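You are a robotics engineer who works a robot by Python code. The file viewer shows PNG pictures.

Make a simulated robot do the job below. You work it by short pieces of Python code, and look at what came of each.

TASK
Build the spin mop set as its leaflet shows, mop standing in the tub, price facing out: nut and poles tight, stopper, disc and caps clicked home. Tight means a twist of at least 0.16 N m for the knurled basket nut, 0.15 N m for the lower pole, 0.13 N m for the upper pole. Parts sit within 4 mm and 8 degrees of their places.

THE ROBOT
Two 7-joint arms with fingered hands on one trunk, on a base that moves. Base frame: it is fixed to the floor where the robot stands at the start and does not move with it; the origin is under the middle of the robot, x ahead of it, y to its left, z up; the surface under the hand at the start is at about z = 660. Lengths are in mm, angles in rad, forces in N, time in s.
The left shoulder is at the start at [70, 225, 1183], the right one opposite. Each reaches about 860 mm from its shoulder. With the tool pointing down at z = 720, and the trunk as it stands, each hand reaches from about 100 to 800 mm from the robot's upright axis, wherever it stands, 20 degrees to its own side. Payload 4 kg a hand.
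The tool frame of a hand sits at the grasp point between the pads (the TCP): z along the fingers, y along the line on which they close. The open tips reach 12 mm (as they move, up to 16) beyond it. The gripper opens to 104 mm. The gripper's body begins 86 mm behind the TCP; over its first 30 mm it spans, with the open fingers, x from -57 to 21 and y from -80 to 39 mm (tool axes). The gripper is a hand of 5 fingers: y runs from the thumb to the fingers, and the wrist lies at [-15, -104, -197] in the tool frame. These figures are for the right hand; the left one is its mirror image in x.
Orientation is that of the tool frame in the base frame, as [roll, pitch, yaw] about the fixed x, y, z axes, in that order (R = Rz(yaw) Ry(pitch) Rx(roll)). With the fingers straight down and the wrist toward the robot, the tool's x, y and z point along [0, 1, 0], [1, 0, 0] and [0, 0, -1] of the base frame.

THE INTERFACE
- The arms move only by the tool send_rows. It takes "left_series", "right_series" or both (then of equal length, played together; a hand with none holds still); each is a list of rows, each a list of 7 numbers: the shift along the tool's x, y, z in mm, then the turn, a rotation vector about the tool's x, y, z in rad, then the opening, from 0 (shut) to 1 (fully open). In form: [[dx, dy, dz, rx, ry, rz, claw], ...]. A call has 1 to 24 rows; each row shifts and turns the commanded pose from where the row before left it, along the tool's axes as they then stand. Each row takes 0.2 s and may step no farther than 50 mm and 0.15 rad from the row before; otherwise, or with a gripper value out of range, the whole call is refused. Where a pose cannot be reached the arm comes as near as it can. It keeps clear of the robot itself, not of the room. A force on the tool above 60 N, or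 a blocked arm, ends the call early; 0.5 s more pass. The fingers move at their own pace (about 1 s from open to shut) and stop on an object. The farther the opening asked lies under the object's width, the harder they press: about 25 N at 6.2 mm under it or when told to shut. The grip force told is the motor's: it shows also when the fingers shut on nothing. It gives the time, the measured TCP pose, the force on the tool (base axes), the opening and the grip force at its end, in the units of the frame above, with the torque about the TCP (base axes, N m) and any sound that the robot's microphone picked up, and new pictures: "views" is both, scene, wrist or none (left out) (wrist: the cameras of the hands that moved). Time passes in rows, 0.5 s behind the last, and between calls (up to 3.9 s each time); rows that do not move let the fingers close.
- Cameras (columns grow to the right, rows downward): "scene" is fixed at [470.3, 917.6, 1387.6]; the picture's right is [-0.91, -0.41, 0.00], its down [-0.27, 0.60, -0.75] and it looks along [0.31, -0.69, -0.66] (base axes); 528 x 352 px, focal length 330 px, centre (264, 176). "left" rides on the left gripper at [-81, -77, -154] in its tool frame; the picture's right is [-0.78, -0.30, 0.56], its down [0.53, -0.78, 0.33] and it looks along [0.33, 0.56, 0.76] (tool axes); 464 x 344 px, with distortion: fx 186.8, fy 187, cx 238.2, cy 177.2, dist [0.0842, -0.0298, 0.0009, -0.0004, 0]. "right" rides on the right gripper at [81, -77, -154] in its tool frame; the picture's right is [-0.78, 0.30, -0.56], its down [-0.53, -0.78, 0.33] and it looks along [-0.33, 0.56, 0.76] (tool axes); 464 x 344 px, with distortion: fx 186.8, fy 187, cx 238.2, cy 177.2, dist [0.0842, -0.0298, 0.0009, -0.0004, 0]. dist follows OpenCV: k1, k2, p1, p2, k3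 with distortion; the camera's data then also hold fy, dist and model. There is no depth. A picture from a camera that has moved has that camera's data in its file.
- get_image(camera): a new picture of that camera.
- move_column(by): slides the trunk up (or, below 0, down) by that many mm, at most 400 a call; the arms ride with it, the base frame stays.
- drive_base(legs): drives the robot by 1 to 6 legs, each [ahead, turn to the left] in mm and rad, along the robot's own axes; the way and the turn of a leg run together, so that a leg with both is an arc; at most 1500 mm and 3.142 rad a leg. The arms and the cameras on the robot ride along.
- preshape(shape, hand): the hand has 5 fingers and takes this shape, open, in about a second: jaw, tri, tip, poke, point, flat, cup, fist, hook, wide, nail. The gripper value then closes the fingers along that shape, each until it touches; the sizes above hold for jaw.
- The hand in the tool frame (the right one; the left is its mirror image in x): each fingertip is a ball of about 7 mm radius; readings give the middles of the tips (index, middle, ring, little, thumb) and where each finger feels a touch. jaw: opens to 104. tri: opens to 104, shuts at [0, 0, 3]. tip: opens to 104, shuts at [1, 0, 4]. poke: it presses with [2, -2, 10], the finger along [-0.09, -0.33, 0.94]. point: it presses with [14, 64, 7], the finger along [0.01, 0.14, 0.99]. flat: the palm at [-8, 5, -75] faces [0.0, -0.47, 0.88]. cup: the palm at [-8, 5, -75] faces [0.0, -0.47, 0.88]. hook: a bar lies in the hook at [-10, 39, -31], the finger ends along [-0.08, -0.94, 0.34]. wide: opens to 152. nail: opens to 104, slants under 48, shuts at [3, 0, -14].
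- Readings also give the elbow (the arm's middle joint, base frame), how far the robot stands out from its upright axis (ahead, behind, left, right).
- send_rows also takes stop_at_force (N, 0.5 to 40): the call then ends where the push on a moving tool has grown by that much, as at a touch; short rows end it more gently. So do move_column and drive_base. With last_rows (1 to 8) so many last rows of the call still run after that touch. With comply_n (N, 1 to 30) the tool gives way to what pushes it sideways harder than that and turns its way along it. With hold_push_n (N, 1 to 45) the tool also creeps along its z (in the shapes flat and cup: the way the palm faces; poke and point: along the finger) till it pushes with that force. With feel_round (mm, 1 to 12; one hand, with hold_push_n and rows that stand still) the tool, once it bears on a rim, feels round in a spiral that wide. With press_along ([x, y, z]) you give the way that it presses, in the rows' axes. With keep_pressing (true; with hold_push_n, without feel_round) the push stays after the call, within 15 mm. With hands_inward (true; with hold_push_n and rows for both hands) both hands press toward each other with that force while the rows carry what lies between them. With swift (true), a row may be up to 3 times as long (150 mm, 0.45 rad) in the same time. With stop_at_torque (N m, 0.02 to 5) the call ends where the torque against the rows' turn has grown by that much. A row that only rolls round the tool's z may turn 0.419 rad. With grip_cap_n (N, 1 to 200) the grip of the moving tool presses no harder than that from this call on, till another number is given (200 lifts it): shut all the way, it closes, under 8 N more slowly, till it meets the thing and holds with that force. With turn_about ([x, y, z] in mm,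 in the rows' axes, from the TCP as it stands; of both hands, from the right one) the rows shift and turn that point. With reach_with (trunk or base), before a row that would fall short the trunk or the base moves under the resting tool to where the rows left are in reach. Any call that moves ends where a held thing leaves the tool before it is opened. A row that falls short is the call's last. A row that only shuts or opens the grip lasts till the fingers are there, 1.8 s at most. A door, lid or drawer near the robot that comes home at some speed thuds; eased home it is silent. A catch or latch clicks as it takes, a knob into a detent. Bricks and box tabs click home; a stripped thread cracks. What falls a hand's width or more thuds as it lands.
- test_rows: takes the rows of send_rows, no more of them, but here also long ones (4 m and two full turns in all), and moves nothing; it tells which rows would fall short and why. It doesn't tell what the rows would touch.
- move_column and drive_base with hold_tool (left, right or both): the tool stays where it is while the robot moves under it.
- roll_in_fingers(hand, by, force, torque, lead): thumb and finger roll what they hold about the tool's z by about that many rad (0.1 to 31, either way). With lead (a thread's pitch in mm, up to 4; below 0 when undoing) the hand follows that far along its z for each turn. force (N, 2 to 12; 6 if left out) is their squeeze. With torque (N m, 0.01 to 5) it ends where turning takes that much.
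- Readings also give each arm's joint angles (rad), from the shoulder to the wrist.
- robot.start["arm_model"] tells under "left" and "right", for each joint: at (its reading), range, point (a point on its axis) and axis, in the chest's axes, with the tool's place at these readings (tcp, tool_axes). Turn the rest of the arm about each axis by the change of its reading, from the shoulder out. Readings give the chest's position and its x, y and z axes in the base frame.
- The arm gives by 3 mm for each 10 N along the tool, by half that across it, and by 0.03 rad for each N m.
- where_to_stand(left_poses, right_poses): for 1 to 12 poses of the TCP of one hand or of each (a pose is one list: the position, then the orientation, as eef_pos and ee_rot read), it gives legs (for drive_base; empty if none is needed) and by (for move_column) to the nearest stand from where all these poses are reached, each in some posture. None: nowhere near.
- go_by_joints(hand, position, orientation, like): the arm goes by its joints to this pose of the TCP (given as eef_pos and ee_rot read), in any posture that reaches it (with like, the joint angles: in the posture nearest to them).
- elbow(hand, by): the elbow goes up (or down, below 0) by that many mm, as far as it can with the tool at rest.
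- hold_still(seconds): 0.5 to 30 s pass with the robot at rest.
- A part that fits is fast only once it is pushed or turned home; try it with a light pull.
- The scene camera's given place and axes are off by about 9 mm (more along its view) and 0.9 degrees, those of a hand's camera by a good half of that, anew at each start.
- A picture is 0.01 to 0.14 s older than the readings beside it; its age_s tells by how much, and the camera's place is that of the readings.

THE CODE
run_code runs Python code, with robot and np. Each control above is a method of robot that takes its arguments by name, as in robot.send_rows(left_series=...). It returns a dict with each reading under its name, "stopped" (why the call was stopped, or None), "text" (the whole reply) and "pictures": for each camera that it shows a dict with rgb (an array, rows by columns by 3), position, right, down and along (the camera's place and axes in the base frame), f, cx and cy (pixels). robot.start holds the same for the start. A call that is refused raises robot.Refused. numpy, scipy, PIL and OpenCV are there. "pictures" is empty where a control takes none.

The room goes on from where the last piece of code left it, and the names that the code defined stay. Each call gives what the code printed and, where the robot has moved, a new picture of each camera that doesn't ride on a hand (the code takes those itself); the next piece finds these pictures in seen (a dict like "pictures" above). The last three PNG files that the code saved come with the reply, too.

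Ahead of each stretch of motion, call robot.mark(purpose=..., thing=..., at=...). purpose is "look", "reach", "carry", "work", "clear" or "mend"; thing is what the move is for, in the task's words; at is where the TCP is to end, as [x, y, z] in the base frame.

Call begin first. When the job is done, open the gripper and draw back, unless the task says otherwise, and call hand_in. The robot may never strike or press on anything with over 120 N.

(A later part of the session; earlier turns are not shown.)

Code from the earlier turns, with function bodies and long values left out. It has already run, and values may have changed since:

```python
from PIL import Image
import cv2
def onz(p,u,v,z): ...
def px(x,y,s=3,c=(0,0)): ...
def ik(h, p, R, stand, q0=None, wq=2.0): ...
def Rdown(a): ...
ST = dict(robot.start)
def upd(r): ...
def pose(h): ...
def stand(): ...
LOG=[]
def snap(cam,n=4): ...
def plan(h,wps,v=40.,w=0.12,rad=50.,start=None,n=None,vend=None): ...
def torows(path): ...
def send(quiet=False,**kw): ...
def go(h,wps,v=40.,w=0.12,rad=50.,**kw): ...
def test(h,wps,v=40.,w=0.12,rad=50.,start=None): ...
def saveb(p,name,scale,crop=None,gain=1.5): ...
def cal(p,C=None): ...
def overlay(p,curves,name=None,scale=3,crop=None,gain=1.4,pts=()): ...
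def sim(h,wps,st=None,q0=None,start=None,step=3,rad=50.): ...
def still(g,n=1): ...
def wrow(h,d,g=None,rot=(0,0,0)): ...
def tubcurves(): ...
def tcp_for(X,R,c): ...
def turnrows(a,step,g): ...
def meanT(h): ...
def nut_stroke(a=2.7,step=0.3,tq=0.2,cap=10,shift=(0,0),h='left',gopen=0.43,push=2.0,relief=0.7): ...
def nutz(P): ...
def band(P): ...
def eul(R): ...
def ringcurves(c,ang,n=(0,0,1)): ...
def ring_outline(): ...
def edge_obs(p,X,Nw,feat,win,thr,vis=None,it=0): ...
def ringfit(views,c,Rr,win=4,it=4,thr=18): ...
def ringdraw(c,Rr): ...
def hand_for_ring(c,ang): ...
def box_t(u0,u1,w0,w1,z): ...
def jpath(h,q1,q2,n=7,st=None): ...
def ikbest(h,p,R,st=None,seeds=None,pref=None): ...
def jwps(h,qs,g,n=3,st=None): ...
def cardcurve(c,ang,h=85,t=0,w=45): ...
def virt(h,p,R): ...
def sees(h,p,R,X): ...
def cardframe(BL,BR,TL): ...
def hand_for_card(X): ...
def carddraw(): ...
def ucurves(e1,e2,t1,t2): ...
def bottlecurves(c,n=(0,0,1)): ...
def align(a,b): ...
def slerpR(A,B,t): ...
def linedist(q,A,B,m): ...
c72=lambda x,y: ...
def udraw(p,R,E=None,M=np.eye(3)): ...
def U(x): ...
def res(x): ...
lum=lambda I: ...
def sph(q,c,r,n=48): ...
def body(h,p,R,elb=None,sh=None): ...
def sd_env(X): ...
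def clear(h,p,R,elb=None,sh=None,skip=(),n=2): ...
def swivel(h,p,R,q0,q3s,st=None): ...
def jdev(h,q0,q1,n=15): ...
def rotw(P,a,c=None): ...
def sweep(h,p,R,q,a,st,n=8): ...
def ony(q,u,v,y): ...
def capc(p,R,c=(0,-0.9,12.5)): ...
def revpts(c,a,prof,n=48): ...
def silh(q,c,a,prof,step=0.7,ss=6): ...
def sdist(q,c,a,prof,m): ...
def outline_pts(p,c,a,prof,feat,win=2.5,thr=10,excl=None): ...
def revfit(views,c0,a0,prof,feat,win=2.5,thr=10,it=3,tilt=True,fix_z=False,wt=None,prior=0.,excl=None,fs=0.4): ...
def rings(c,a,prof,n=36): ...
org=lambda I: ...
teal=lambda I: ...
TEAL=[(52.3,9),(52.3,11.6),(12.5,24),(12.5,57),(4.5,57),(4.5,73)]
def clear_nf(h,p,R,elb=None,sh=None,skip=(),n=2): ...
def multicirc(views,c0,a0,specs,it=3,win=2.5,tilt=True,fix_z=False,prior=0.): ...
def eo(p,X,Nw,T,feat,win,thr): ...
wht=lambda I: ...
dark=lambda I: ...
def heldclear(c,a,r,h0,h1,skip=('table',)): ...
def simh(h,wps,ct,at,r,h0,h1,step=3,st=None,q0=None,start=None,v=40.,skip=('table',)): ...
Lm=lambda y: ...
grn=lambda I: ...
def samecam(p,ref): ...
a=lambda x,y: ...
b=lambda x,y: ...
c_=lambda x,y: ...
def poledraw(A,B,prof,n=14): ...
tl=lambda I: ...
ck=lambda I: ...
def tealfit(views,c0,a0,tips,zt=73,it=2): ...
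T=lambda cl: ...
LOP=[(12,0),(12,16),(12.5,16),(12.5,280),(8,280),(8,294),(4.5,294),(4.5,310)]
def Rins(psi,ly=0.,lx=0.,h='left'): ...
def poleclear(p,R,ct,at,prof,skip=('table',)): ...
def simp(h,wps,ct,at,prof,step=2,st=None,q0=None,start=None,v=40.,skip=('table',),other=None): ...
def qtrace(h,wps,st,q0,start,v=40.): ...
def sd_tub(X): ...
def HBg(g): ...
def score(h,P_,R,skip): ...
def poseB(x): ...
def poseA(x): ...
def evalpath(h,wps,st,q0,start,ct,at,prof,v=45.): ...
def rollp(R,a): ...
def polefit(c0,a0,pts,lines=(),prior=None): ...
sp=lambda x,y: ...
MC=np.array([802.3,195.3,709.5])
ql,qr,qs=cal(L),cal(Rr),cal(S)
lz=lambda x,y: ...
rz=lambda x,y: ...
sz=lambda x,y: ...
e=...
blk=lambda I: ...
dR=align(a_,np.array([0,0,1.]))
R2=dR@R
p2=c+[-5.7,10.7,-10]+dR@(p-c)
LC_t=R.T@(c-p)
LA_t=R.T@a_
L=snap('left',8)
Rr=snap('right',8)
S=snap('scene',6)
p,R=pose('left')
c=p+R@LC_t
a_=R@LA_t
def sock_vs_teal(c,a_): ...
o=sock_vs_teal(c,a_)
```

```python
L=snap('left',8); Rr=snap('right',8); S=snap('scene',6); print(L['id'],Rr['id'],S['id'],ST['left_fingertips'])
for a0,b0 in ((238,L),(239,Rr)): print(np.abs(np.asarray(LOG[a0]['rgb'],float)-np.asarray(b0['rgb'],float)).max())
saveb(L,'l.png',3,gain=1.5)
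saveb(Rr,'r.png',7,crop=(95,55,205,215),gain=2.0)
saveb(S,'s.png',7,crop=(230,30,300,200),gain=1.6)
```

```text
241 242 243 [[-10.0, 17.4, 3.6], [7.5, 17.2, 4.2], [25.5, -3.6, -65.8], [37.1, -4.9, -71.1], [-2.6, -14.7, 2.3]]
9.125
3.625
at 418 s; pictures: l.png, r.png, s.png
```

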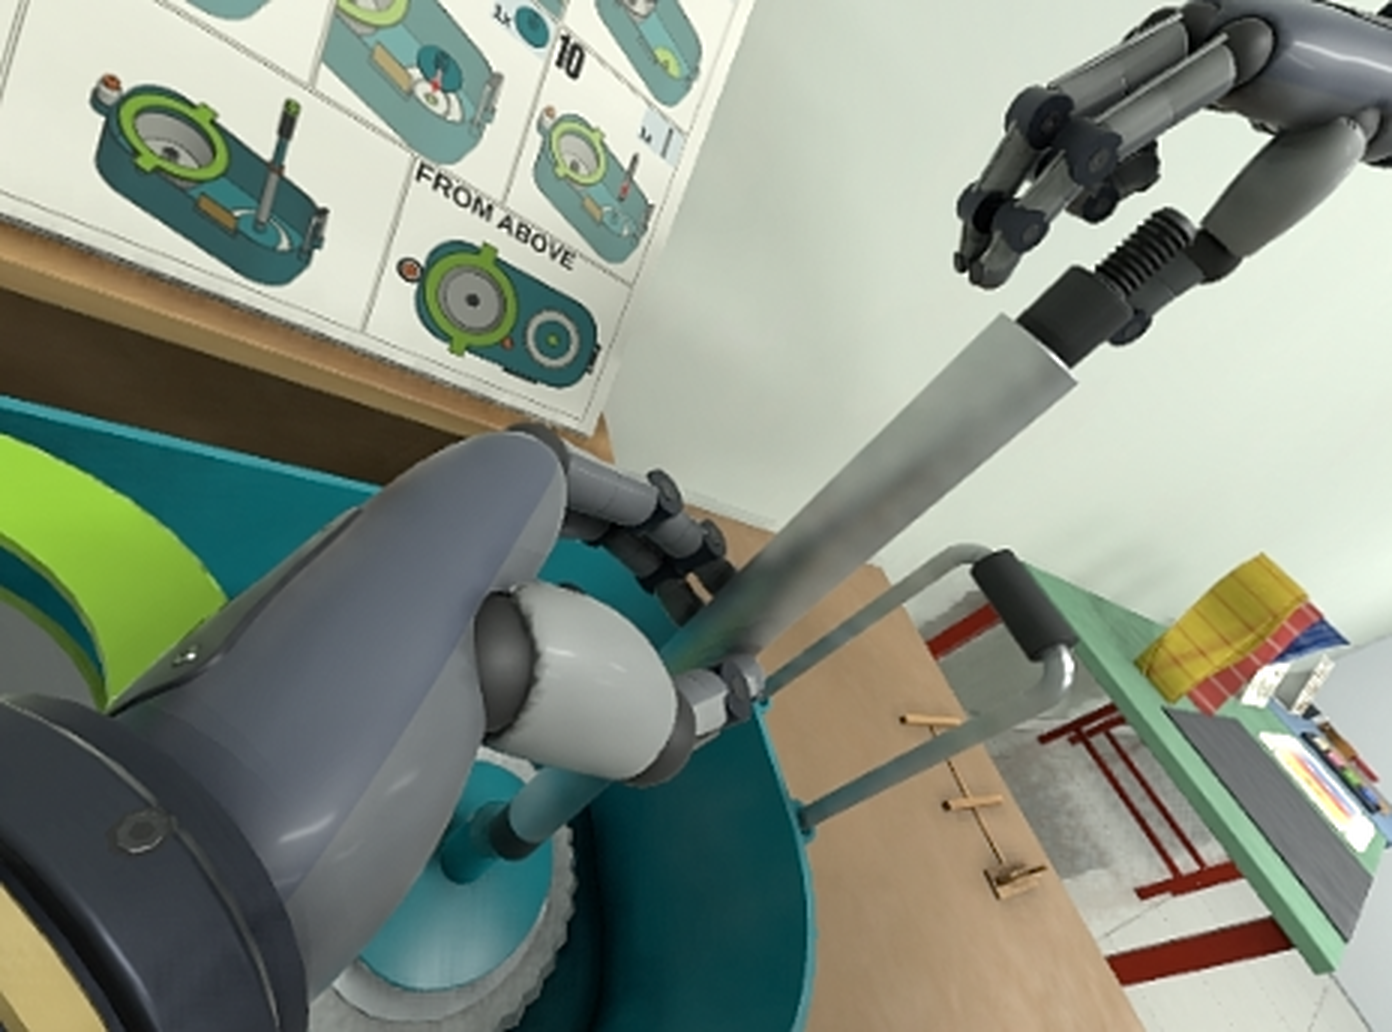

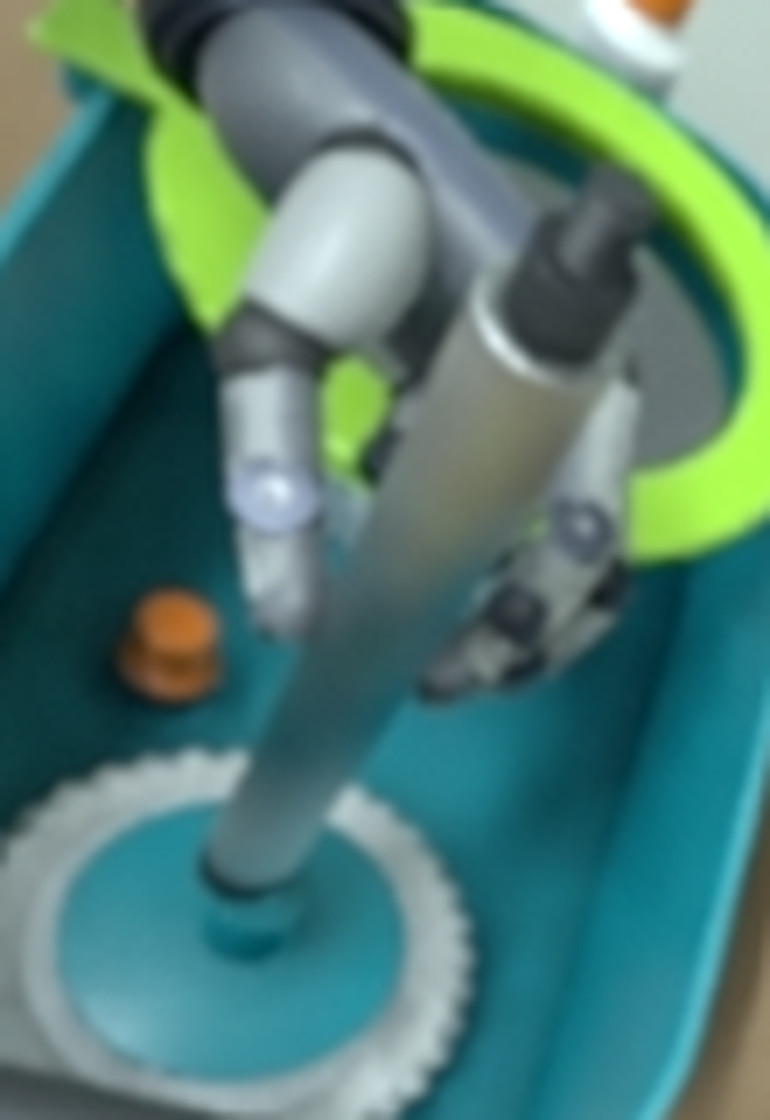

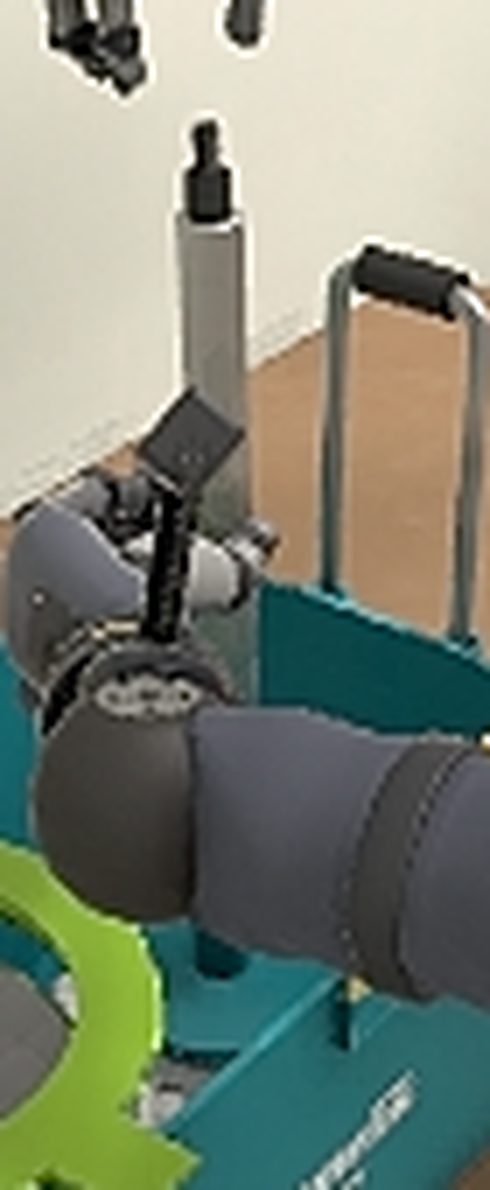

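```python
def tipuv(L):
    # centre of the pole's body top in the left picture, from the model fit below
    return None
r=upd(robot.hold_still(seconds=1.5))
L2=snap('left',4); R2_=snap('right',4)
A=overlay(L,[],None,4,crop=(130,60,420,310),gain=1.5); B=overlay(L2,[],None,4,crop=(130,60,420,310),gain=1.5)
Image.blend(A,B,0.5).save('l.png')
saveb(R2_,'r.png',7,crop=(95,55,205,215),gain=2.0); print(ST['left_fingertips'])
```

```text
[[-10.0, 17.4, 3.6], [7.5, 17.2, 4.2], [25.5, -3.6, -65.8], [37.1, -4.9, -71.1], [-2.6, -14.7, 2.3]]
at 419 s; pictures: scene, l.png, r.png
```

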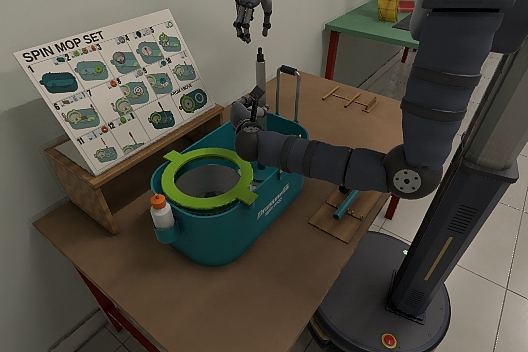

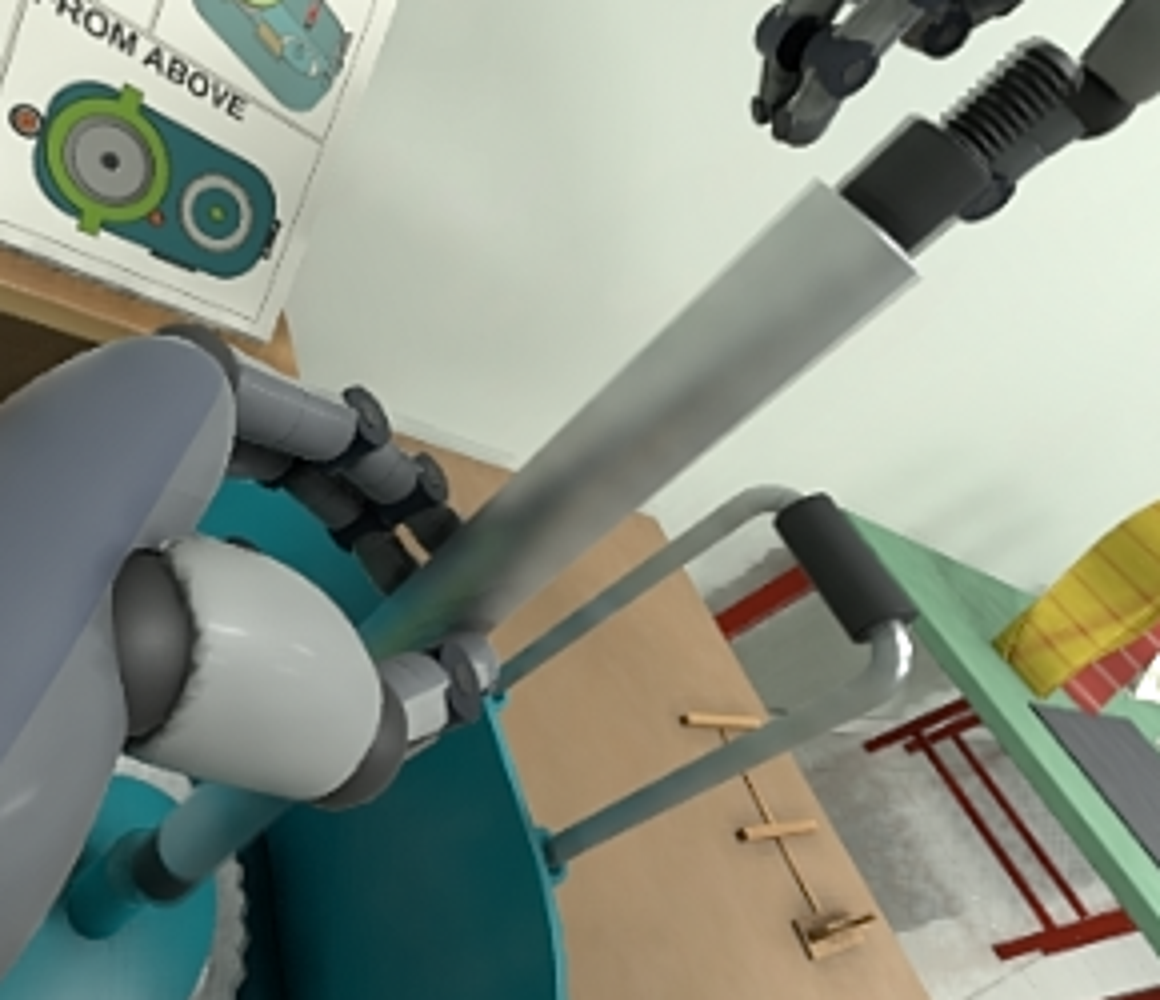

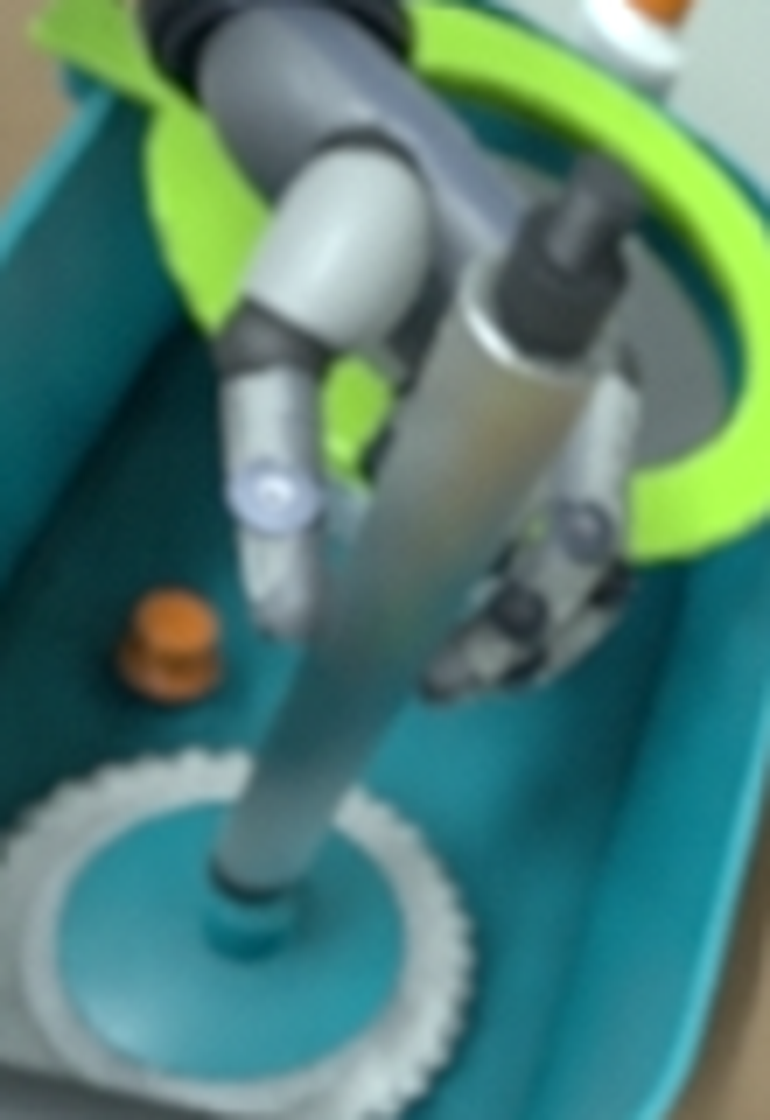

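```python
def edgepos(p):
    im=lum(np.asarray(p['rgb'],np.float32)); A=np.array([300.,115.]); d=np.array([0.66,0.75]); s=np.arange(0,30,0.1)
    v=np.mean([cv2.remap(im,(A[0]+s*d[0]+k*0.75).astype(np.float32)[None],(A[1]+s*d[1]-k*0.66).astype(np.float32)[None],cv2.INTER_CUBIC)[0] for k in range(-3,4)],0)
    g=v[:-15]-v[15:]; return round(float(s[g.argmax()]+0.75),1)
print([edgepos(LOG[i]) for i in (235,238,L2['id'])])
out=[]
for k in range(5):
    r=upd(robot.hold_still(seconds=0.7)); Lk=snap('left',2); out.append((ST['time_s'],edgepos(Lk)))
print(out)
```

```text
[19.7, 15.4, 16.6]
[(419.7, 16.6), (420.4, 16.6), (421.1, 16.6), (421.8, 16.6), (422.5, 18.4)]
at 423 s; pictures: scene
```

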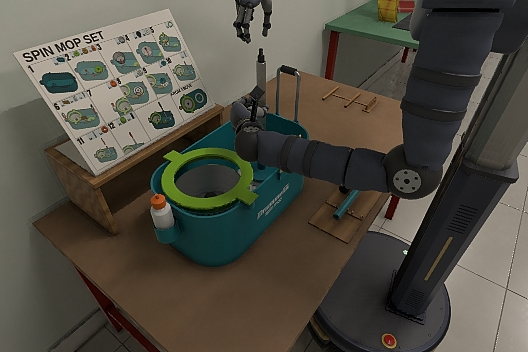

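```python
L=snap('left',8); Rr=snap('right',8); S=snap('scene',6); print(L['id'],Rr['id'],S['id'],edgepos(L)); p,R=pose('left')
def sock_vs_teal(c,a_,r=12):
    o=[]
    for v in (L,Rr):
        t=revfit([v],MC,[0,0,1],TEAL[:2],tl,it=3,tilt=False,fix_z=True,thr=10)
        best=None
        for dx in (-4,0,4):
            try: s=revfit([v],c+[dx,0,0],a_,[(r,0),(r,4)],blk,it=3,tilt=False,fix_z=True,thr=8,win=2)
            except Exception: continue
            if best is None or s[2][0][0]>best[2][0][0]: best=s
        s=best; print(v['cam'],'teal',t[0],t[2],'socket',s[0],s[2],'d',(t[0]-s[0])[:2]); o.append((t[0],s[0]))
    return o
c=np.array([799,196,787.8]); o=sock_vs_teal(c,np.array([0,0,1.]))
overlay(L,rings(o[0][1],a_,[(12,0)])+rings(o[0][0],[0,0,1.],TEAL[2:4]),'l.png',14,crop=(125,240,200,310),gain=2.0)
overlay(Rr,rings(o[1][1],a_,[(12,0)])+rings(o[1][0],[0,0,1.],TEAL[1:4]),'r.png',14,crop=(100,150,165,215),gain=2.0)
```

```text
251 252 253 18.4
left teal [800.9  193.15 709.5 ] [(113, 0.13, -0.06)] socket [798.97 195.16 787.8 ] [(33, 0.16, 0.05)] d [ 1.93 -2.01]
right teal [801.71 197.9  709.5 ] [(116, 0.28, -0.28)] socket [799.58 196.58 787.8 ] [(17, 0.06, 0.03)] d [2.14 1.32]
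at 423 s; pictures: l.png, r.png
```

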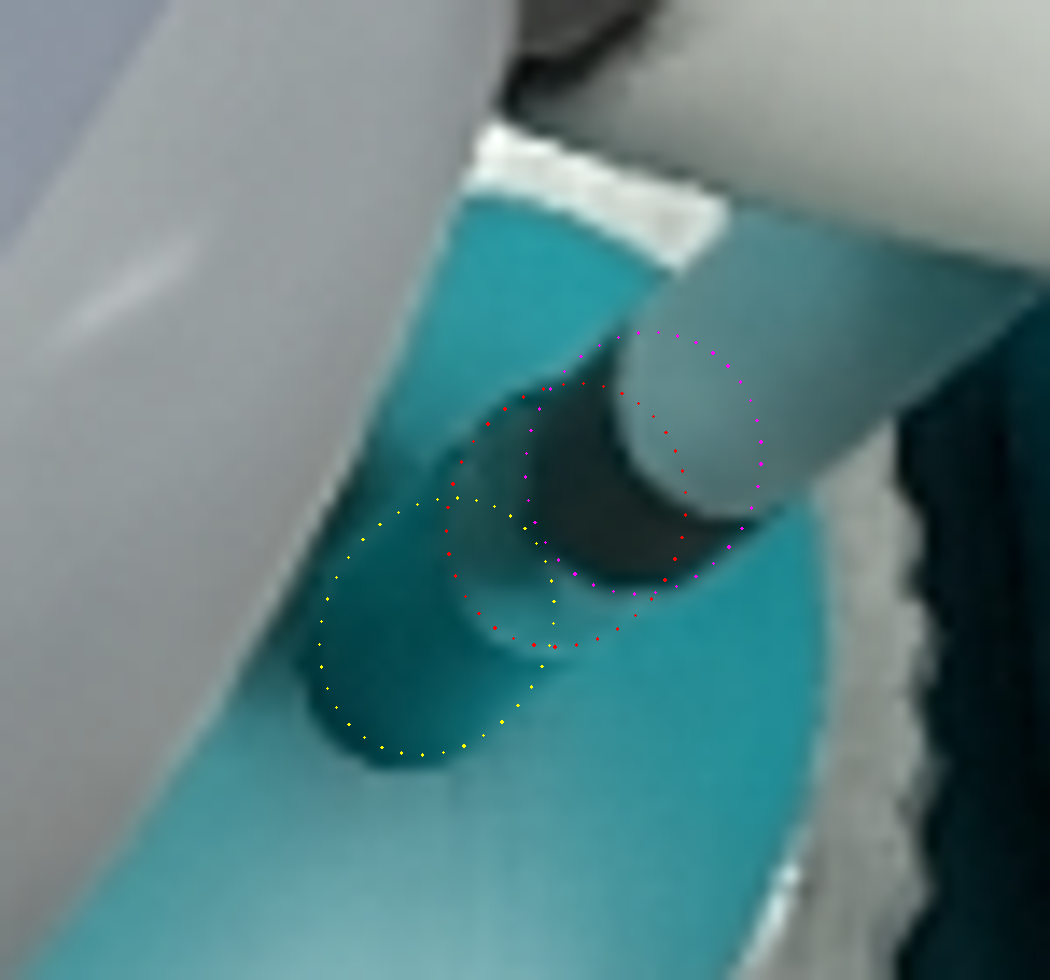

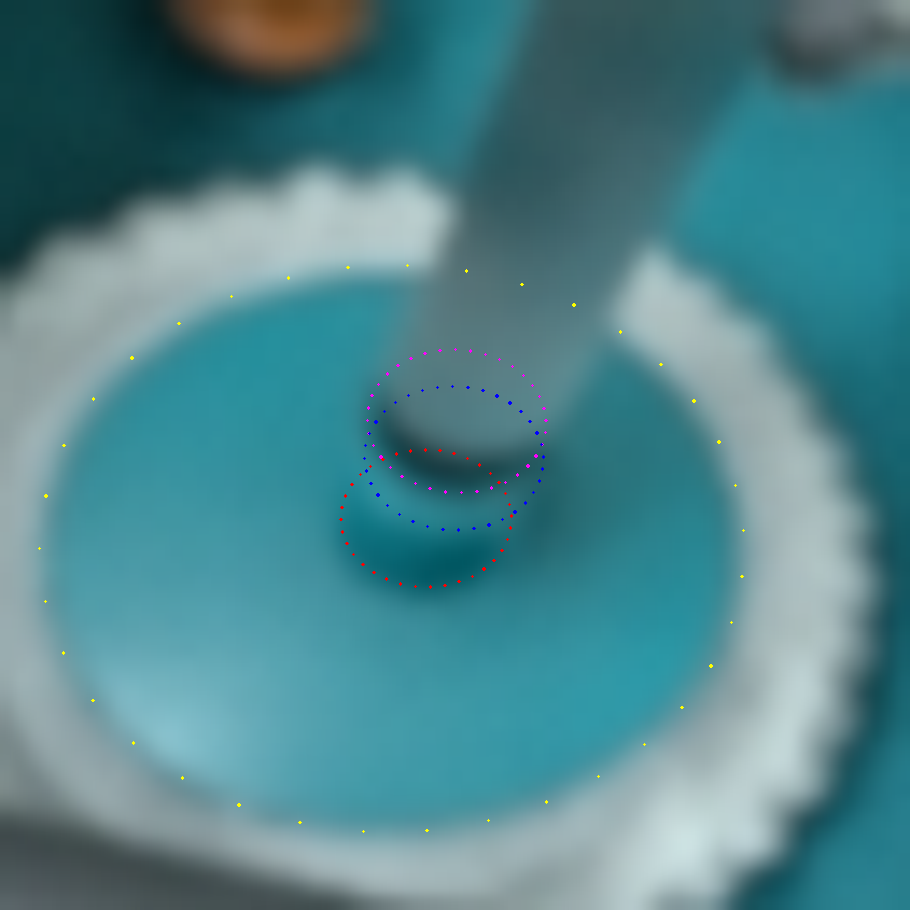

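```python
rows=[wrow('left',[1.9,-0.7,-2],0)]+[wrow('left',[0,0,-3],0)]*7
ST.pop('heard',None)
r=send(left=rows,stop_at_force=2.8); print(r.get('heard'))
L=snap('left',8); Rr=snap('right',8); S=snap('scene',6); print(L['id'],Rr['id'],S['id'],edgepos(L)); p,R=pose('left')
c=np.array([801,195,p[2]-160.8]); print(c); o=sock_vs_teal(c,np.array([0,0,1.]))
overlay(L,rings(o[0][1],a_,[(12,0)])+rings(o[0][0],[0,0,1.],TEAL[2:4]),'l.png',14,crop=(125,240,200,310),gain=2.0)
overlay(Rr,[],'r.png',7,crop=(95,55,205,215),gain=2.0)
```

```text
t=424.4 stopped=stopped in row 7 (left hand): the force on the tool changed by as much as was asked; the commanded pose now lies on the row's line, as far along as the tool got
 left p=[804.7 199.3 936.4] yaw=-0.148 z=[-0.142, -0.959, -0.246] F=[-0.6, 0.4, 0.6] T=[-0.01, -0.05, -0.01] gap=17.4 gf=24.7 elbow=[424.1, 419.6, 1030.9] q=[-0.1, 0.23, -0.05, 1.54, 1.65, -0.98, -0.19]
 left_touch: [[-8.9, 13.9, 3.6], [8.7, 13.0, 4.9], -, -, [0.7, -10.3, 3.0]] | left joints allow a turn about the tool's z of: [1.571, -3.316] | stopped in row 7 (left hand): the force on the tool changed by as much as was asked; the commanded pose now lies on the row's line, as far along as the tool got
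None
254 255 256 19.4
[801.  195.  775.6]
left teal [802.46 193.54 709.5 ] [(118, 0.16, -0.09)] socket [802.3  195.79 775.6 ] [(32, 0.19, 0.08)] d [ 0.16 -2.25]
right teal [803.28 196.7  709.5 ] [(116, 0.38, -0.38)] socket [803.85 195.03 775.6 ] [(17, 0.26, 0.15)] d [-0.57  1.67]
at 424 s; pictures: scene, l.png, r.png
```

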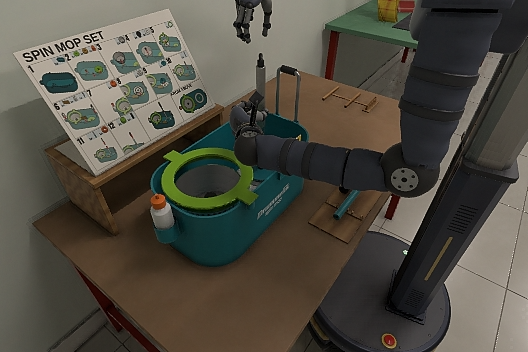

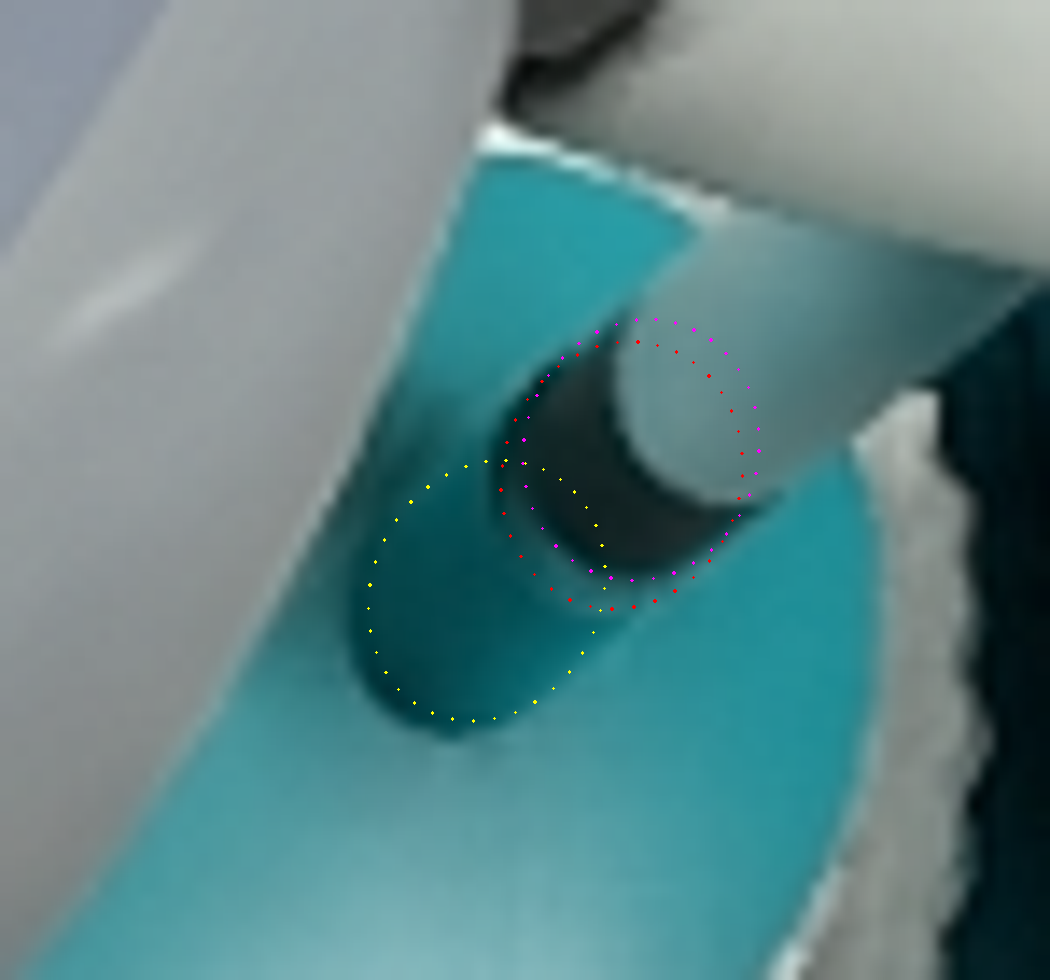

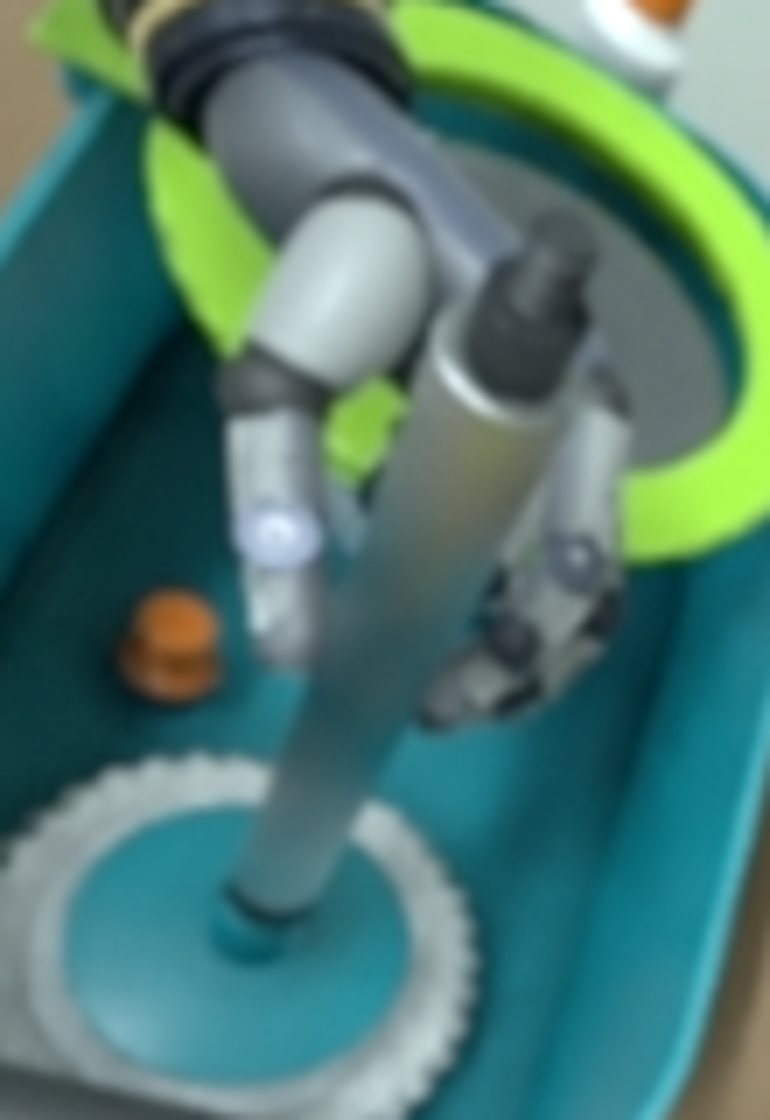

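```python
saveb(L,'l.png',6,crop=(280,40,440,180),gain=1.3)
saveb(S,'s.png',10,crop=(235,30,295,110),gain=1.3)
Ptop=np.array([803,195,1048.]); st=stand(); q=np.array(ST['right_joint angles'])
for y in list(np.arange(1.2,2.9,0.4))+list(np.arange(2.4,-2.1,-0.4)):
    q,e,pts=ik('right',Ptop,Rdown(y),st,q); print('%.1f'%y,'e=%.0f'%e,q,pts[3].round(0),clear('right',Ptop,Rdown(y),pts[3],pts[1],n=1))
```

```text
1.2 e=0 [ 0.86  0.28 -1.1   1.85  0.9  -1.28  0.06] [ 673. -183. 1148.] [(92, 'thumb', 'Ugrip')]
1.6 e=0 [ 0.9   0.25 -1.06  1.69  1.21 -1.31 -0.44] [ 684. -174. 1158.] [(93, 'thumb', 'Ugrip')]
2.0 e=0 [ 0.95  0.17 -1.05  1.5   1.42 -1.45 -0.9 ] [ 698. -148. 1171.] [(99, 'thumb', 'Ugrip')]
2.4 e=0 [ 1.02  0.06 -1.08  1.3   1.55 -1.65 -1.3 ] [ 713. -113. 1189.] [(111, 'thumb', 'Ugrip')]
2.8 e=0 [ 1.1  -0.05 -1.14  1.1   1.59 -1.84 -1.68] [ 723.  -74. 1211.] [(127, 'thumb', 'Ugrip')]
2.4 e=0 [ 1.02  0.06 -1.07  1.3   1.53 -1.66 -1.3 ] [ 711. -112. 1186.] [(111, 'thumb', 'Ugrip')]
2.0 e=0 [ 0.92  0.15 -1.01  1.5   1.39 -1.49 -0.91] [ 694. -143. 1163.] [(99, 'thumb', 'Ugrip')]
1.6 e=0 [ 0.83  0.21 -0.97  1.69  1.14 -1.39 -0.48] [ 672. -161. 1140.] [(93, 'thumb', 'Ugrip')]
1.2 e=0 [ 0.73  0.2  -0.94  1.85  0.82 -1.4  -0.05] [ 651. -160. 1117.] [(92, 'thumb', 'Ugrip')]
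0.8 e=0 [ 0.64  0.15 -0.95  1.94  0.47 -1.52  0.34] [ 632. -140. 1096.] [(97, 'thumb', 'Ugrip')]
0.4 e=0 [ 0.59  0.05 -0.98  1.95  0.15 -1.69  0.68] [ 618. -108. 1084.] [(109, 'thumb', 'Ugrip')]
0.0 e=0 [ 0.56 -0.07 -1.01  1.89 -0.11 -1.89  0.96] [ 610.  -68. 1080.] [(102, 'fing', 'Ugrip')]
-0.4 e=0 [ 0.39 -0.31 -0.89  1.75 -0.55 -1.99  1.02] [ 558.    8. 1071.] [(95, 'fing', 'Ugrip')]
-0.8 e=35 [ 0.32 -0.38 -0.82  1.65 -0.75 -1.99  1.27] [ 535.   30. 1071.] [(93, 'fing', 'Ugrip')]
-1.2 e=86 [ 0.28 -0.38 -0.77  1.59 -0.8  -1.99  1.59] [ 525.   30. 1067.] [(90, 'fing', 'Ugrip')]
-1.6 e=136 [ 0.28 -0.38 -0.69  1.51 -0.73 -1.99  1.96] [ 527.   29. 1067.] [(85, 'fing', 'Ugrip')]
-2.0 e=53 [ 1.46 -0.38 -1.88  0.73  1.72 -1.99  2.98] [ 725.   31. 1314.] [(85, 'fing', 'Ugrip')]
at 424 s; pictures: l.png, s.png
```

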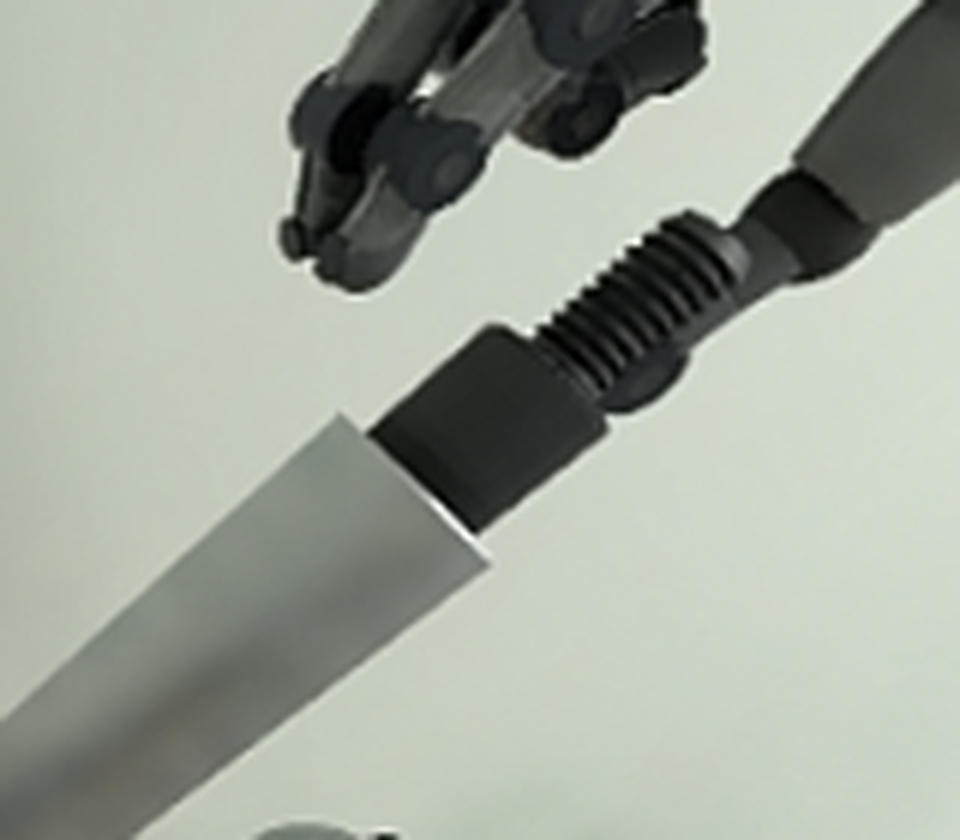

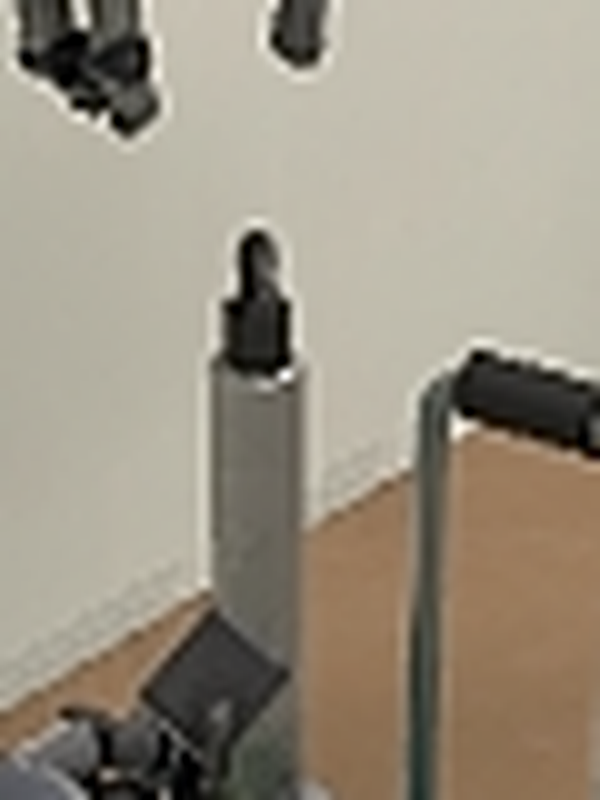

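```python
ql,qr,qs=cal(L),cal(Rr),cal(S); lz=lambda x,y:px(x,y,6,(280,40)); sz=lambda x,y:px(x,y,10,(235,30))
c,a_,e=polefit([803,195,775.6],[0,0,1],[(ql,lz(715,243),309),(ql,lz(555,378),294),(ql,lz(415,488),280),(qr,rz(565,232),309),(qr,rz(497,360),280),(qs,sz(257,238),309),(qs,sz(257,368),280)],[(qs,sz(257,600))],prior=(np.array([803,195.3,775.]),1.0))
print(c,a_,e,c+280*a_)
PT_=c+270*a_
Y0=2.65; R0=Rdown(Y0); pg=tcp_for(PT_,R0,[0,-1.0,3.5]); print(pg)
wr=[([850,130,1115],Rdown(1.8),0.45),(pg+[0,0,62],Rdown(2.45),0.42),(pg,R0,0.4)]
sim('right',wr,step=2); test('right',wr)
```

```text
[803.01 195.29 773.88] [-0.    0.01  1.  ] [-0.6  0.5 -0.4 -0.2  1.4 -0.8 -0.8  0.2  1.5 -0.6  0.6  1.7  0.6  0.3 -0.6 -0.   0.  -0. ] [ 802.03  197.14 1053.87]
[ 801.18  197.54 1047.37]
[ 878.   69. 1082.] e=0 [ 0.93  0.54 -0.93  1.77  1.19 -1.27 -0.2 ] elb [ 663. -264. 1187.] [(118, 'thumb', 'Ugrip'), (123, 'thumb', 'U')]
[ 871.   84. 1091.] e=0 [ 0.96  0.49 -0.94  1.73  1.29 -1.31 -0.35] elb [ 674. -251. 1191.] [(123, 'thumb', 'Ugrip'), (129, 'thumb', 'U')]
[ 861.  107. 1103.] e=0 [ 1.01  0.42 -0.95  1.65  1.41 -1.39 -0.56] elb [ 691. -228. 1199.] [(133, 'thumb', 'Ugrip'), (140, 'thumb', 'U')]
[ 849.  130. 1113.] e=0 [ 1.06  0.33 -0.97  1.56  1.51 -1.48 -0.76] elb [ 707. -200. 1208.] [(142, 'thumb', 'Ugrip'), (150, 'thumb', 'U')]
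[ 832.  155. 1113.] e=0 [ 1.09  0.23 -1.    1.48  1.58 -1.56 -0.94] elb [ 718. -170. 1213.] [(145, 'thumb', 'Ugrip'), (154, 'thumb', 'U')]
[ 814.  180. 1111.] e=0 [ 1.12  0.13 -1.04  1.39  1.63 -1.65 -1.12] elb [ 726. -136. 1218.] [(151, 'thumb', 'Ugrip'), (162, 'thumb', 'U')]
[ 801.  198. 1089.] e=0 [ 1.12  0.04 -1.1   1.28  1.64 -1.72 -1.34] elb [ 727. -104. 1217.] [(145, 'thumb', 'Ugrip'), (157, 'thumb', 'U')]
[ 801.  198. 1047.] e=0 [ 1.09 -0.   -1.16  1.18  1.62 -1.74 -1.53] elb [ 722.  -91. 1208.] [(122, 'thumb', 'Ugrip'), (132, 'thumb', 'U')]
every row is in reach
right fingertips at the last pose, as now bent (base frame): [[767.0, 206.0, 1042.0], [775.0, 221.0, 1042.0], [819.0, 217.0, 1102.0], [825.0, 226.0, 1108.0], [831.0, 182.0, 1043.0]]
at 424 s; pictures: scene
```

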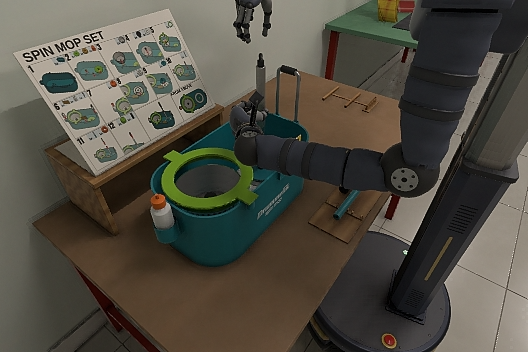

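```python
robot.mark(purpose='reach',thing='lower pole',at=[float(v) for v in pg])
r=go('right',wr,v=35,w=0.15)
Rr=snap('right',4); L=snap('left',4); p,R=pose('right')
if not r['stopped'] and np.linalg.norm(p-pg)<4:
    r=send(right=still(0,2),grip_cap_n=15)
Rr2=snap('right',6); L2=snap('left',6); print(Rr2['id'],L2['id'])
overlay(Rr2,rings(c,a_,LOP,20),'r.png',3,gain=1.5); saveb(L2,'l.png',2,gain=1.3)
```

```text
t=427.1 stopped=None
 right p=[ 801.1  198.8 1044.8] yaw=2.653 z=[-0.001, 0.002, -1.0] F=[-1.1, 1.1, 0.1] T=[-0.03, -0.03, -0.04] gap=42.3 gf=0.0 elbow=[728.4, -91.0, 1217.7] q=[1.13, 0.01, -1.22, 1.18, 1.68, -1.69, -1.54]
 left_touch: [[-9.0, 14.4, 3.2], [9.7, 13.4, 5.4], -, -, [-1.3, -10.0, 3.3]] | right joints allow a turn about the tool's z of: [2.793, -1.571]
t=429.2 stopped=None
 right p=[ 801.2  198.7 1045. ] yaw=2.651 z=[-0.001, 0.002, -1.0] F=[0.7, 0.1, -0.5] T=[-0.01, 0.02, 0.0] gap=11.4 gf=10.4 elbow=[728.4, -91.0, 1217.7] q=[1.13, 0.01, -1.22, 1.18, 1.68, -1.69, -1.53]
 left_touch: [[-7.3, 13.2, 3.2], [8.1, 13.3, 5.1], -, -, [0.1, -9.9, 2.7]] | right_touch: [[7.4, 4.5, 4.9], [-5.4, 3.3, 3.5], -, -, [0.9, -18.2, 2.8]] | right joints allow a turn about the tool's z of: [2.793, -1.571]
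259 260
at 429 s; pictures: scene, r.png, l.png
```

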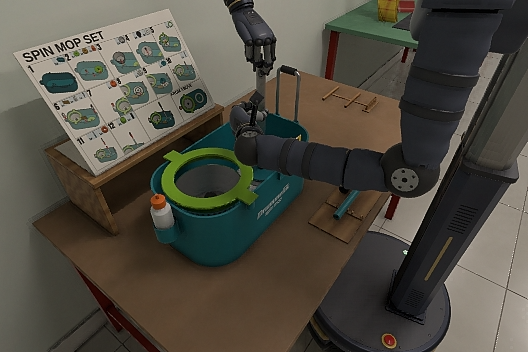

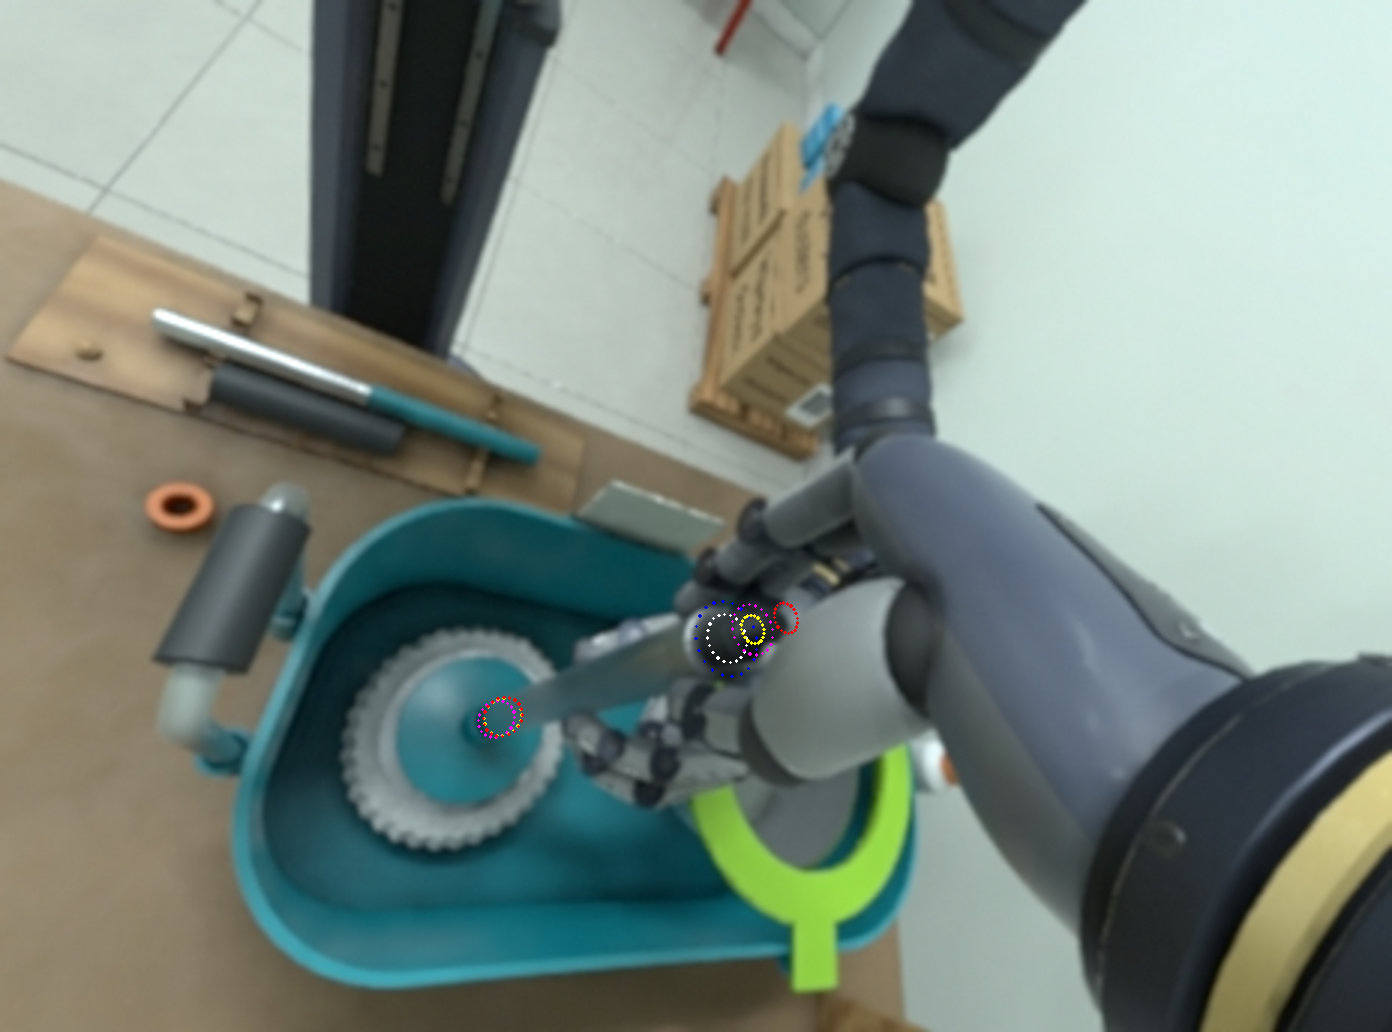

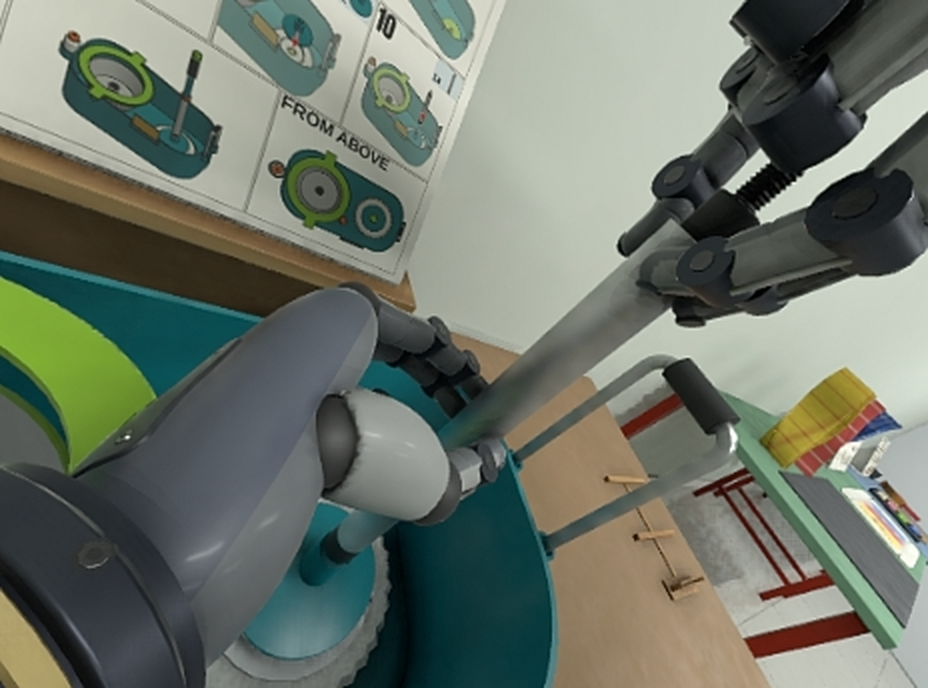

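```python
print(ST['right_fingertips'],ST['right_finger_gap'],ST['right_grasp_force'],ST['left_contact_force'],ST['right_contact_force'],edgepos(L2))
saveb(Rr2,'r.png',12,crop=(205,170,285,250),gain=1.8)
S=snap('scene',6); overlay(S,rings(c,a_,LOP,12),'s.png',10,crop=(235,30,295,110),gain=1.3)
overlay(L2,rings(c,a_,LOP,20),'l.png',6,crop=(280,40,440,180),gain=1.3)
```

```text
[[10.9, 9.0, 4.8], [-9.5, 7.3, 3.6], [-24.2, -7.2, -58.8], [-36.2, -8.2, -65.3], [0.6, -22.9, 2.9]] 11.4 10.4 [-0.5, 0.6, 2.8] [0.7, 0.1, -0.5] 10.1
at 429 s; pictures: r.png, s.png, l.png
```

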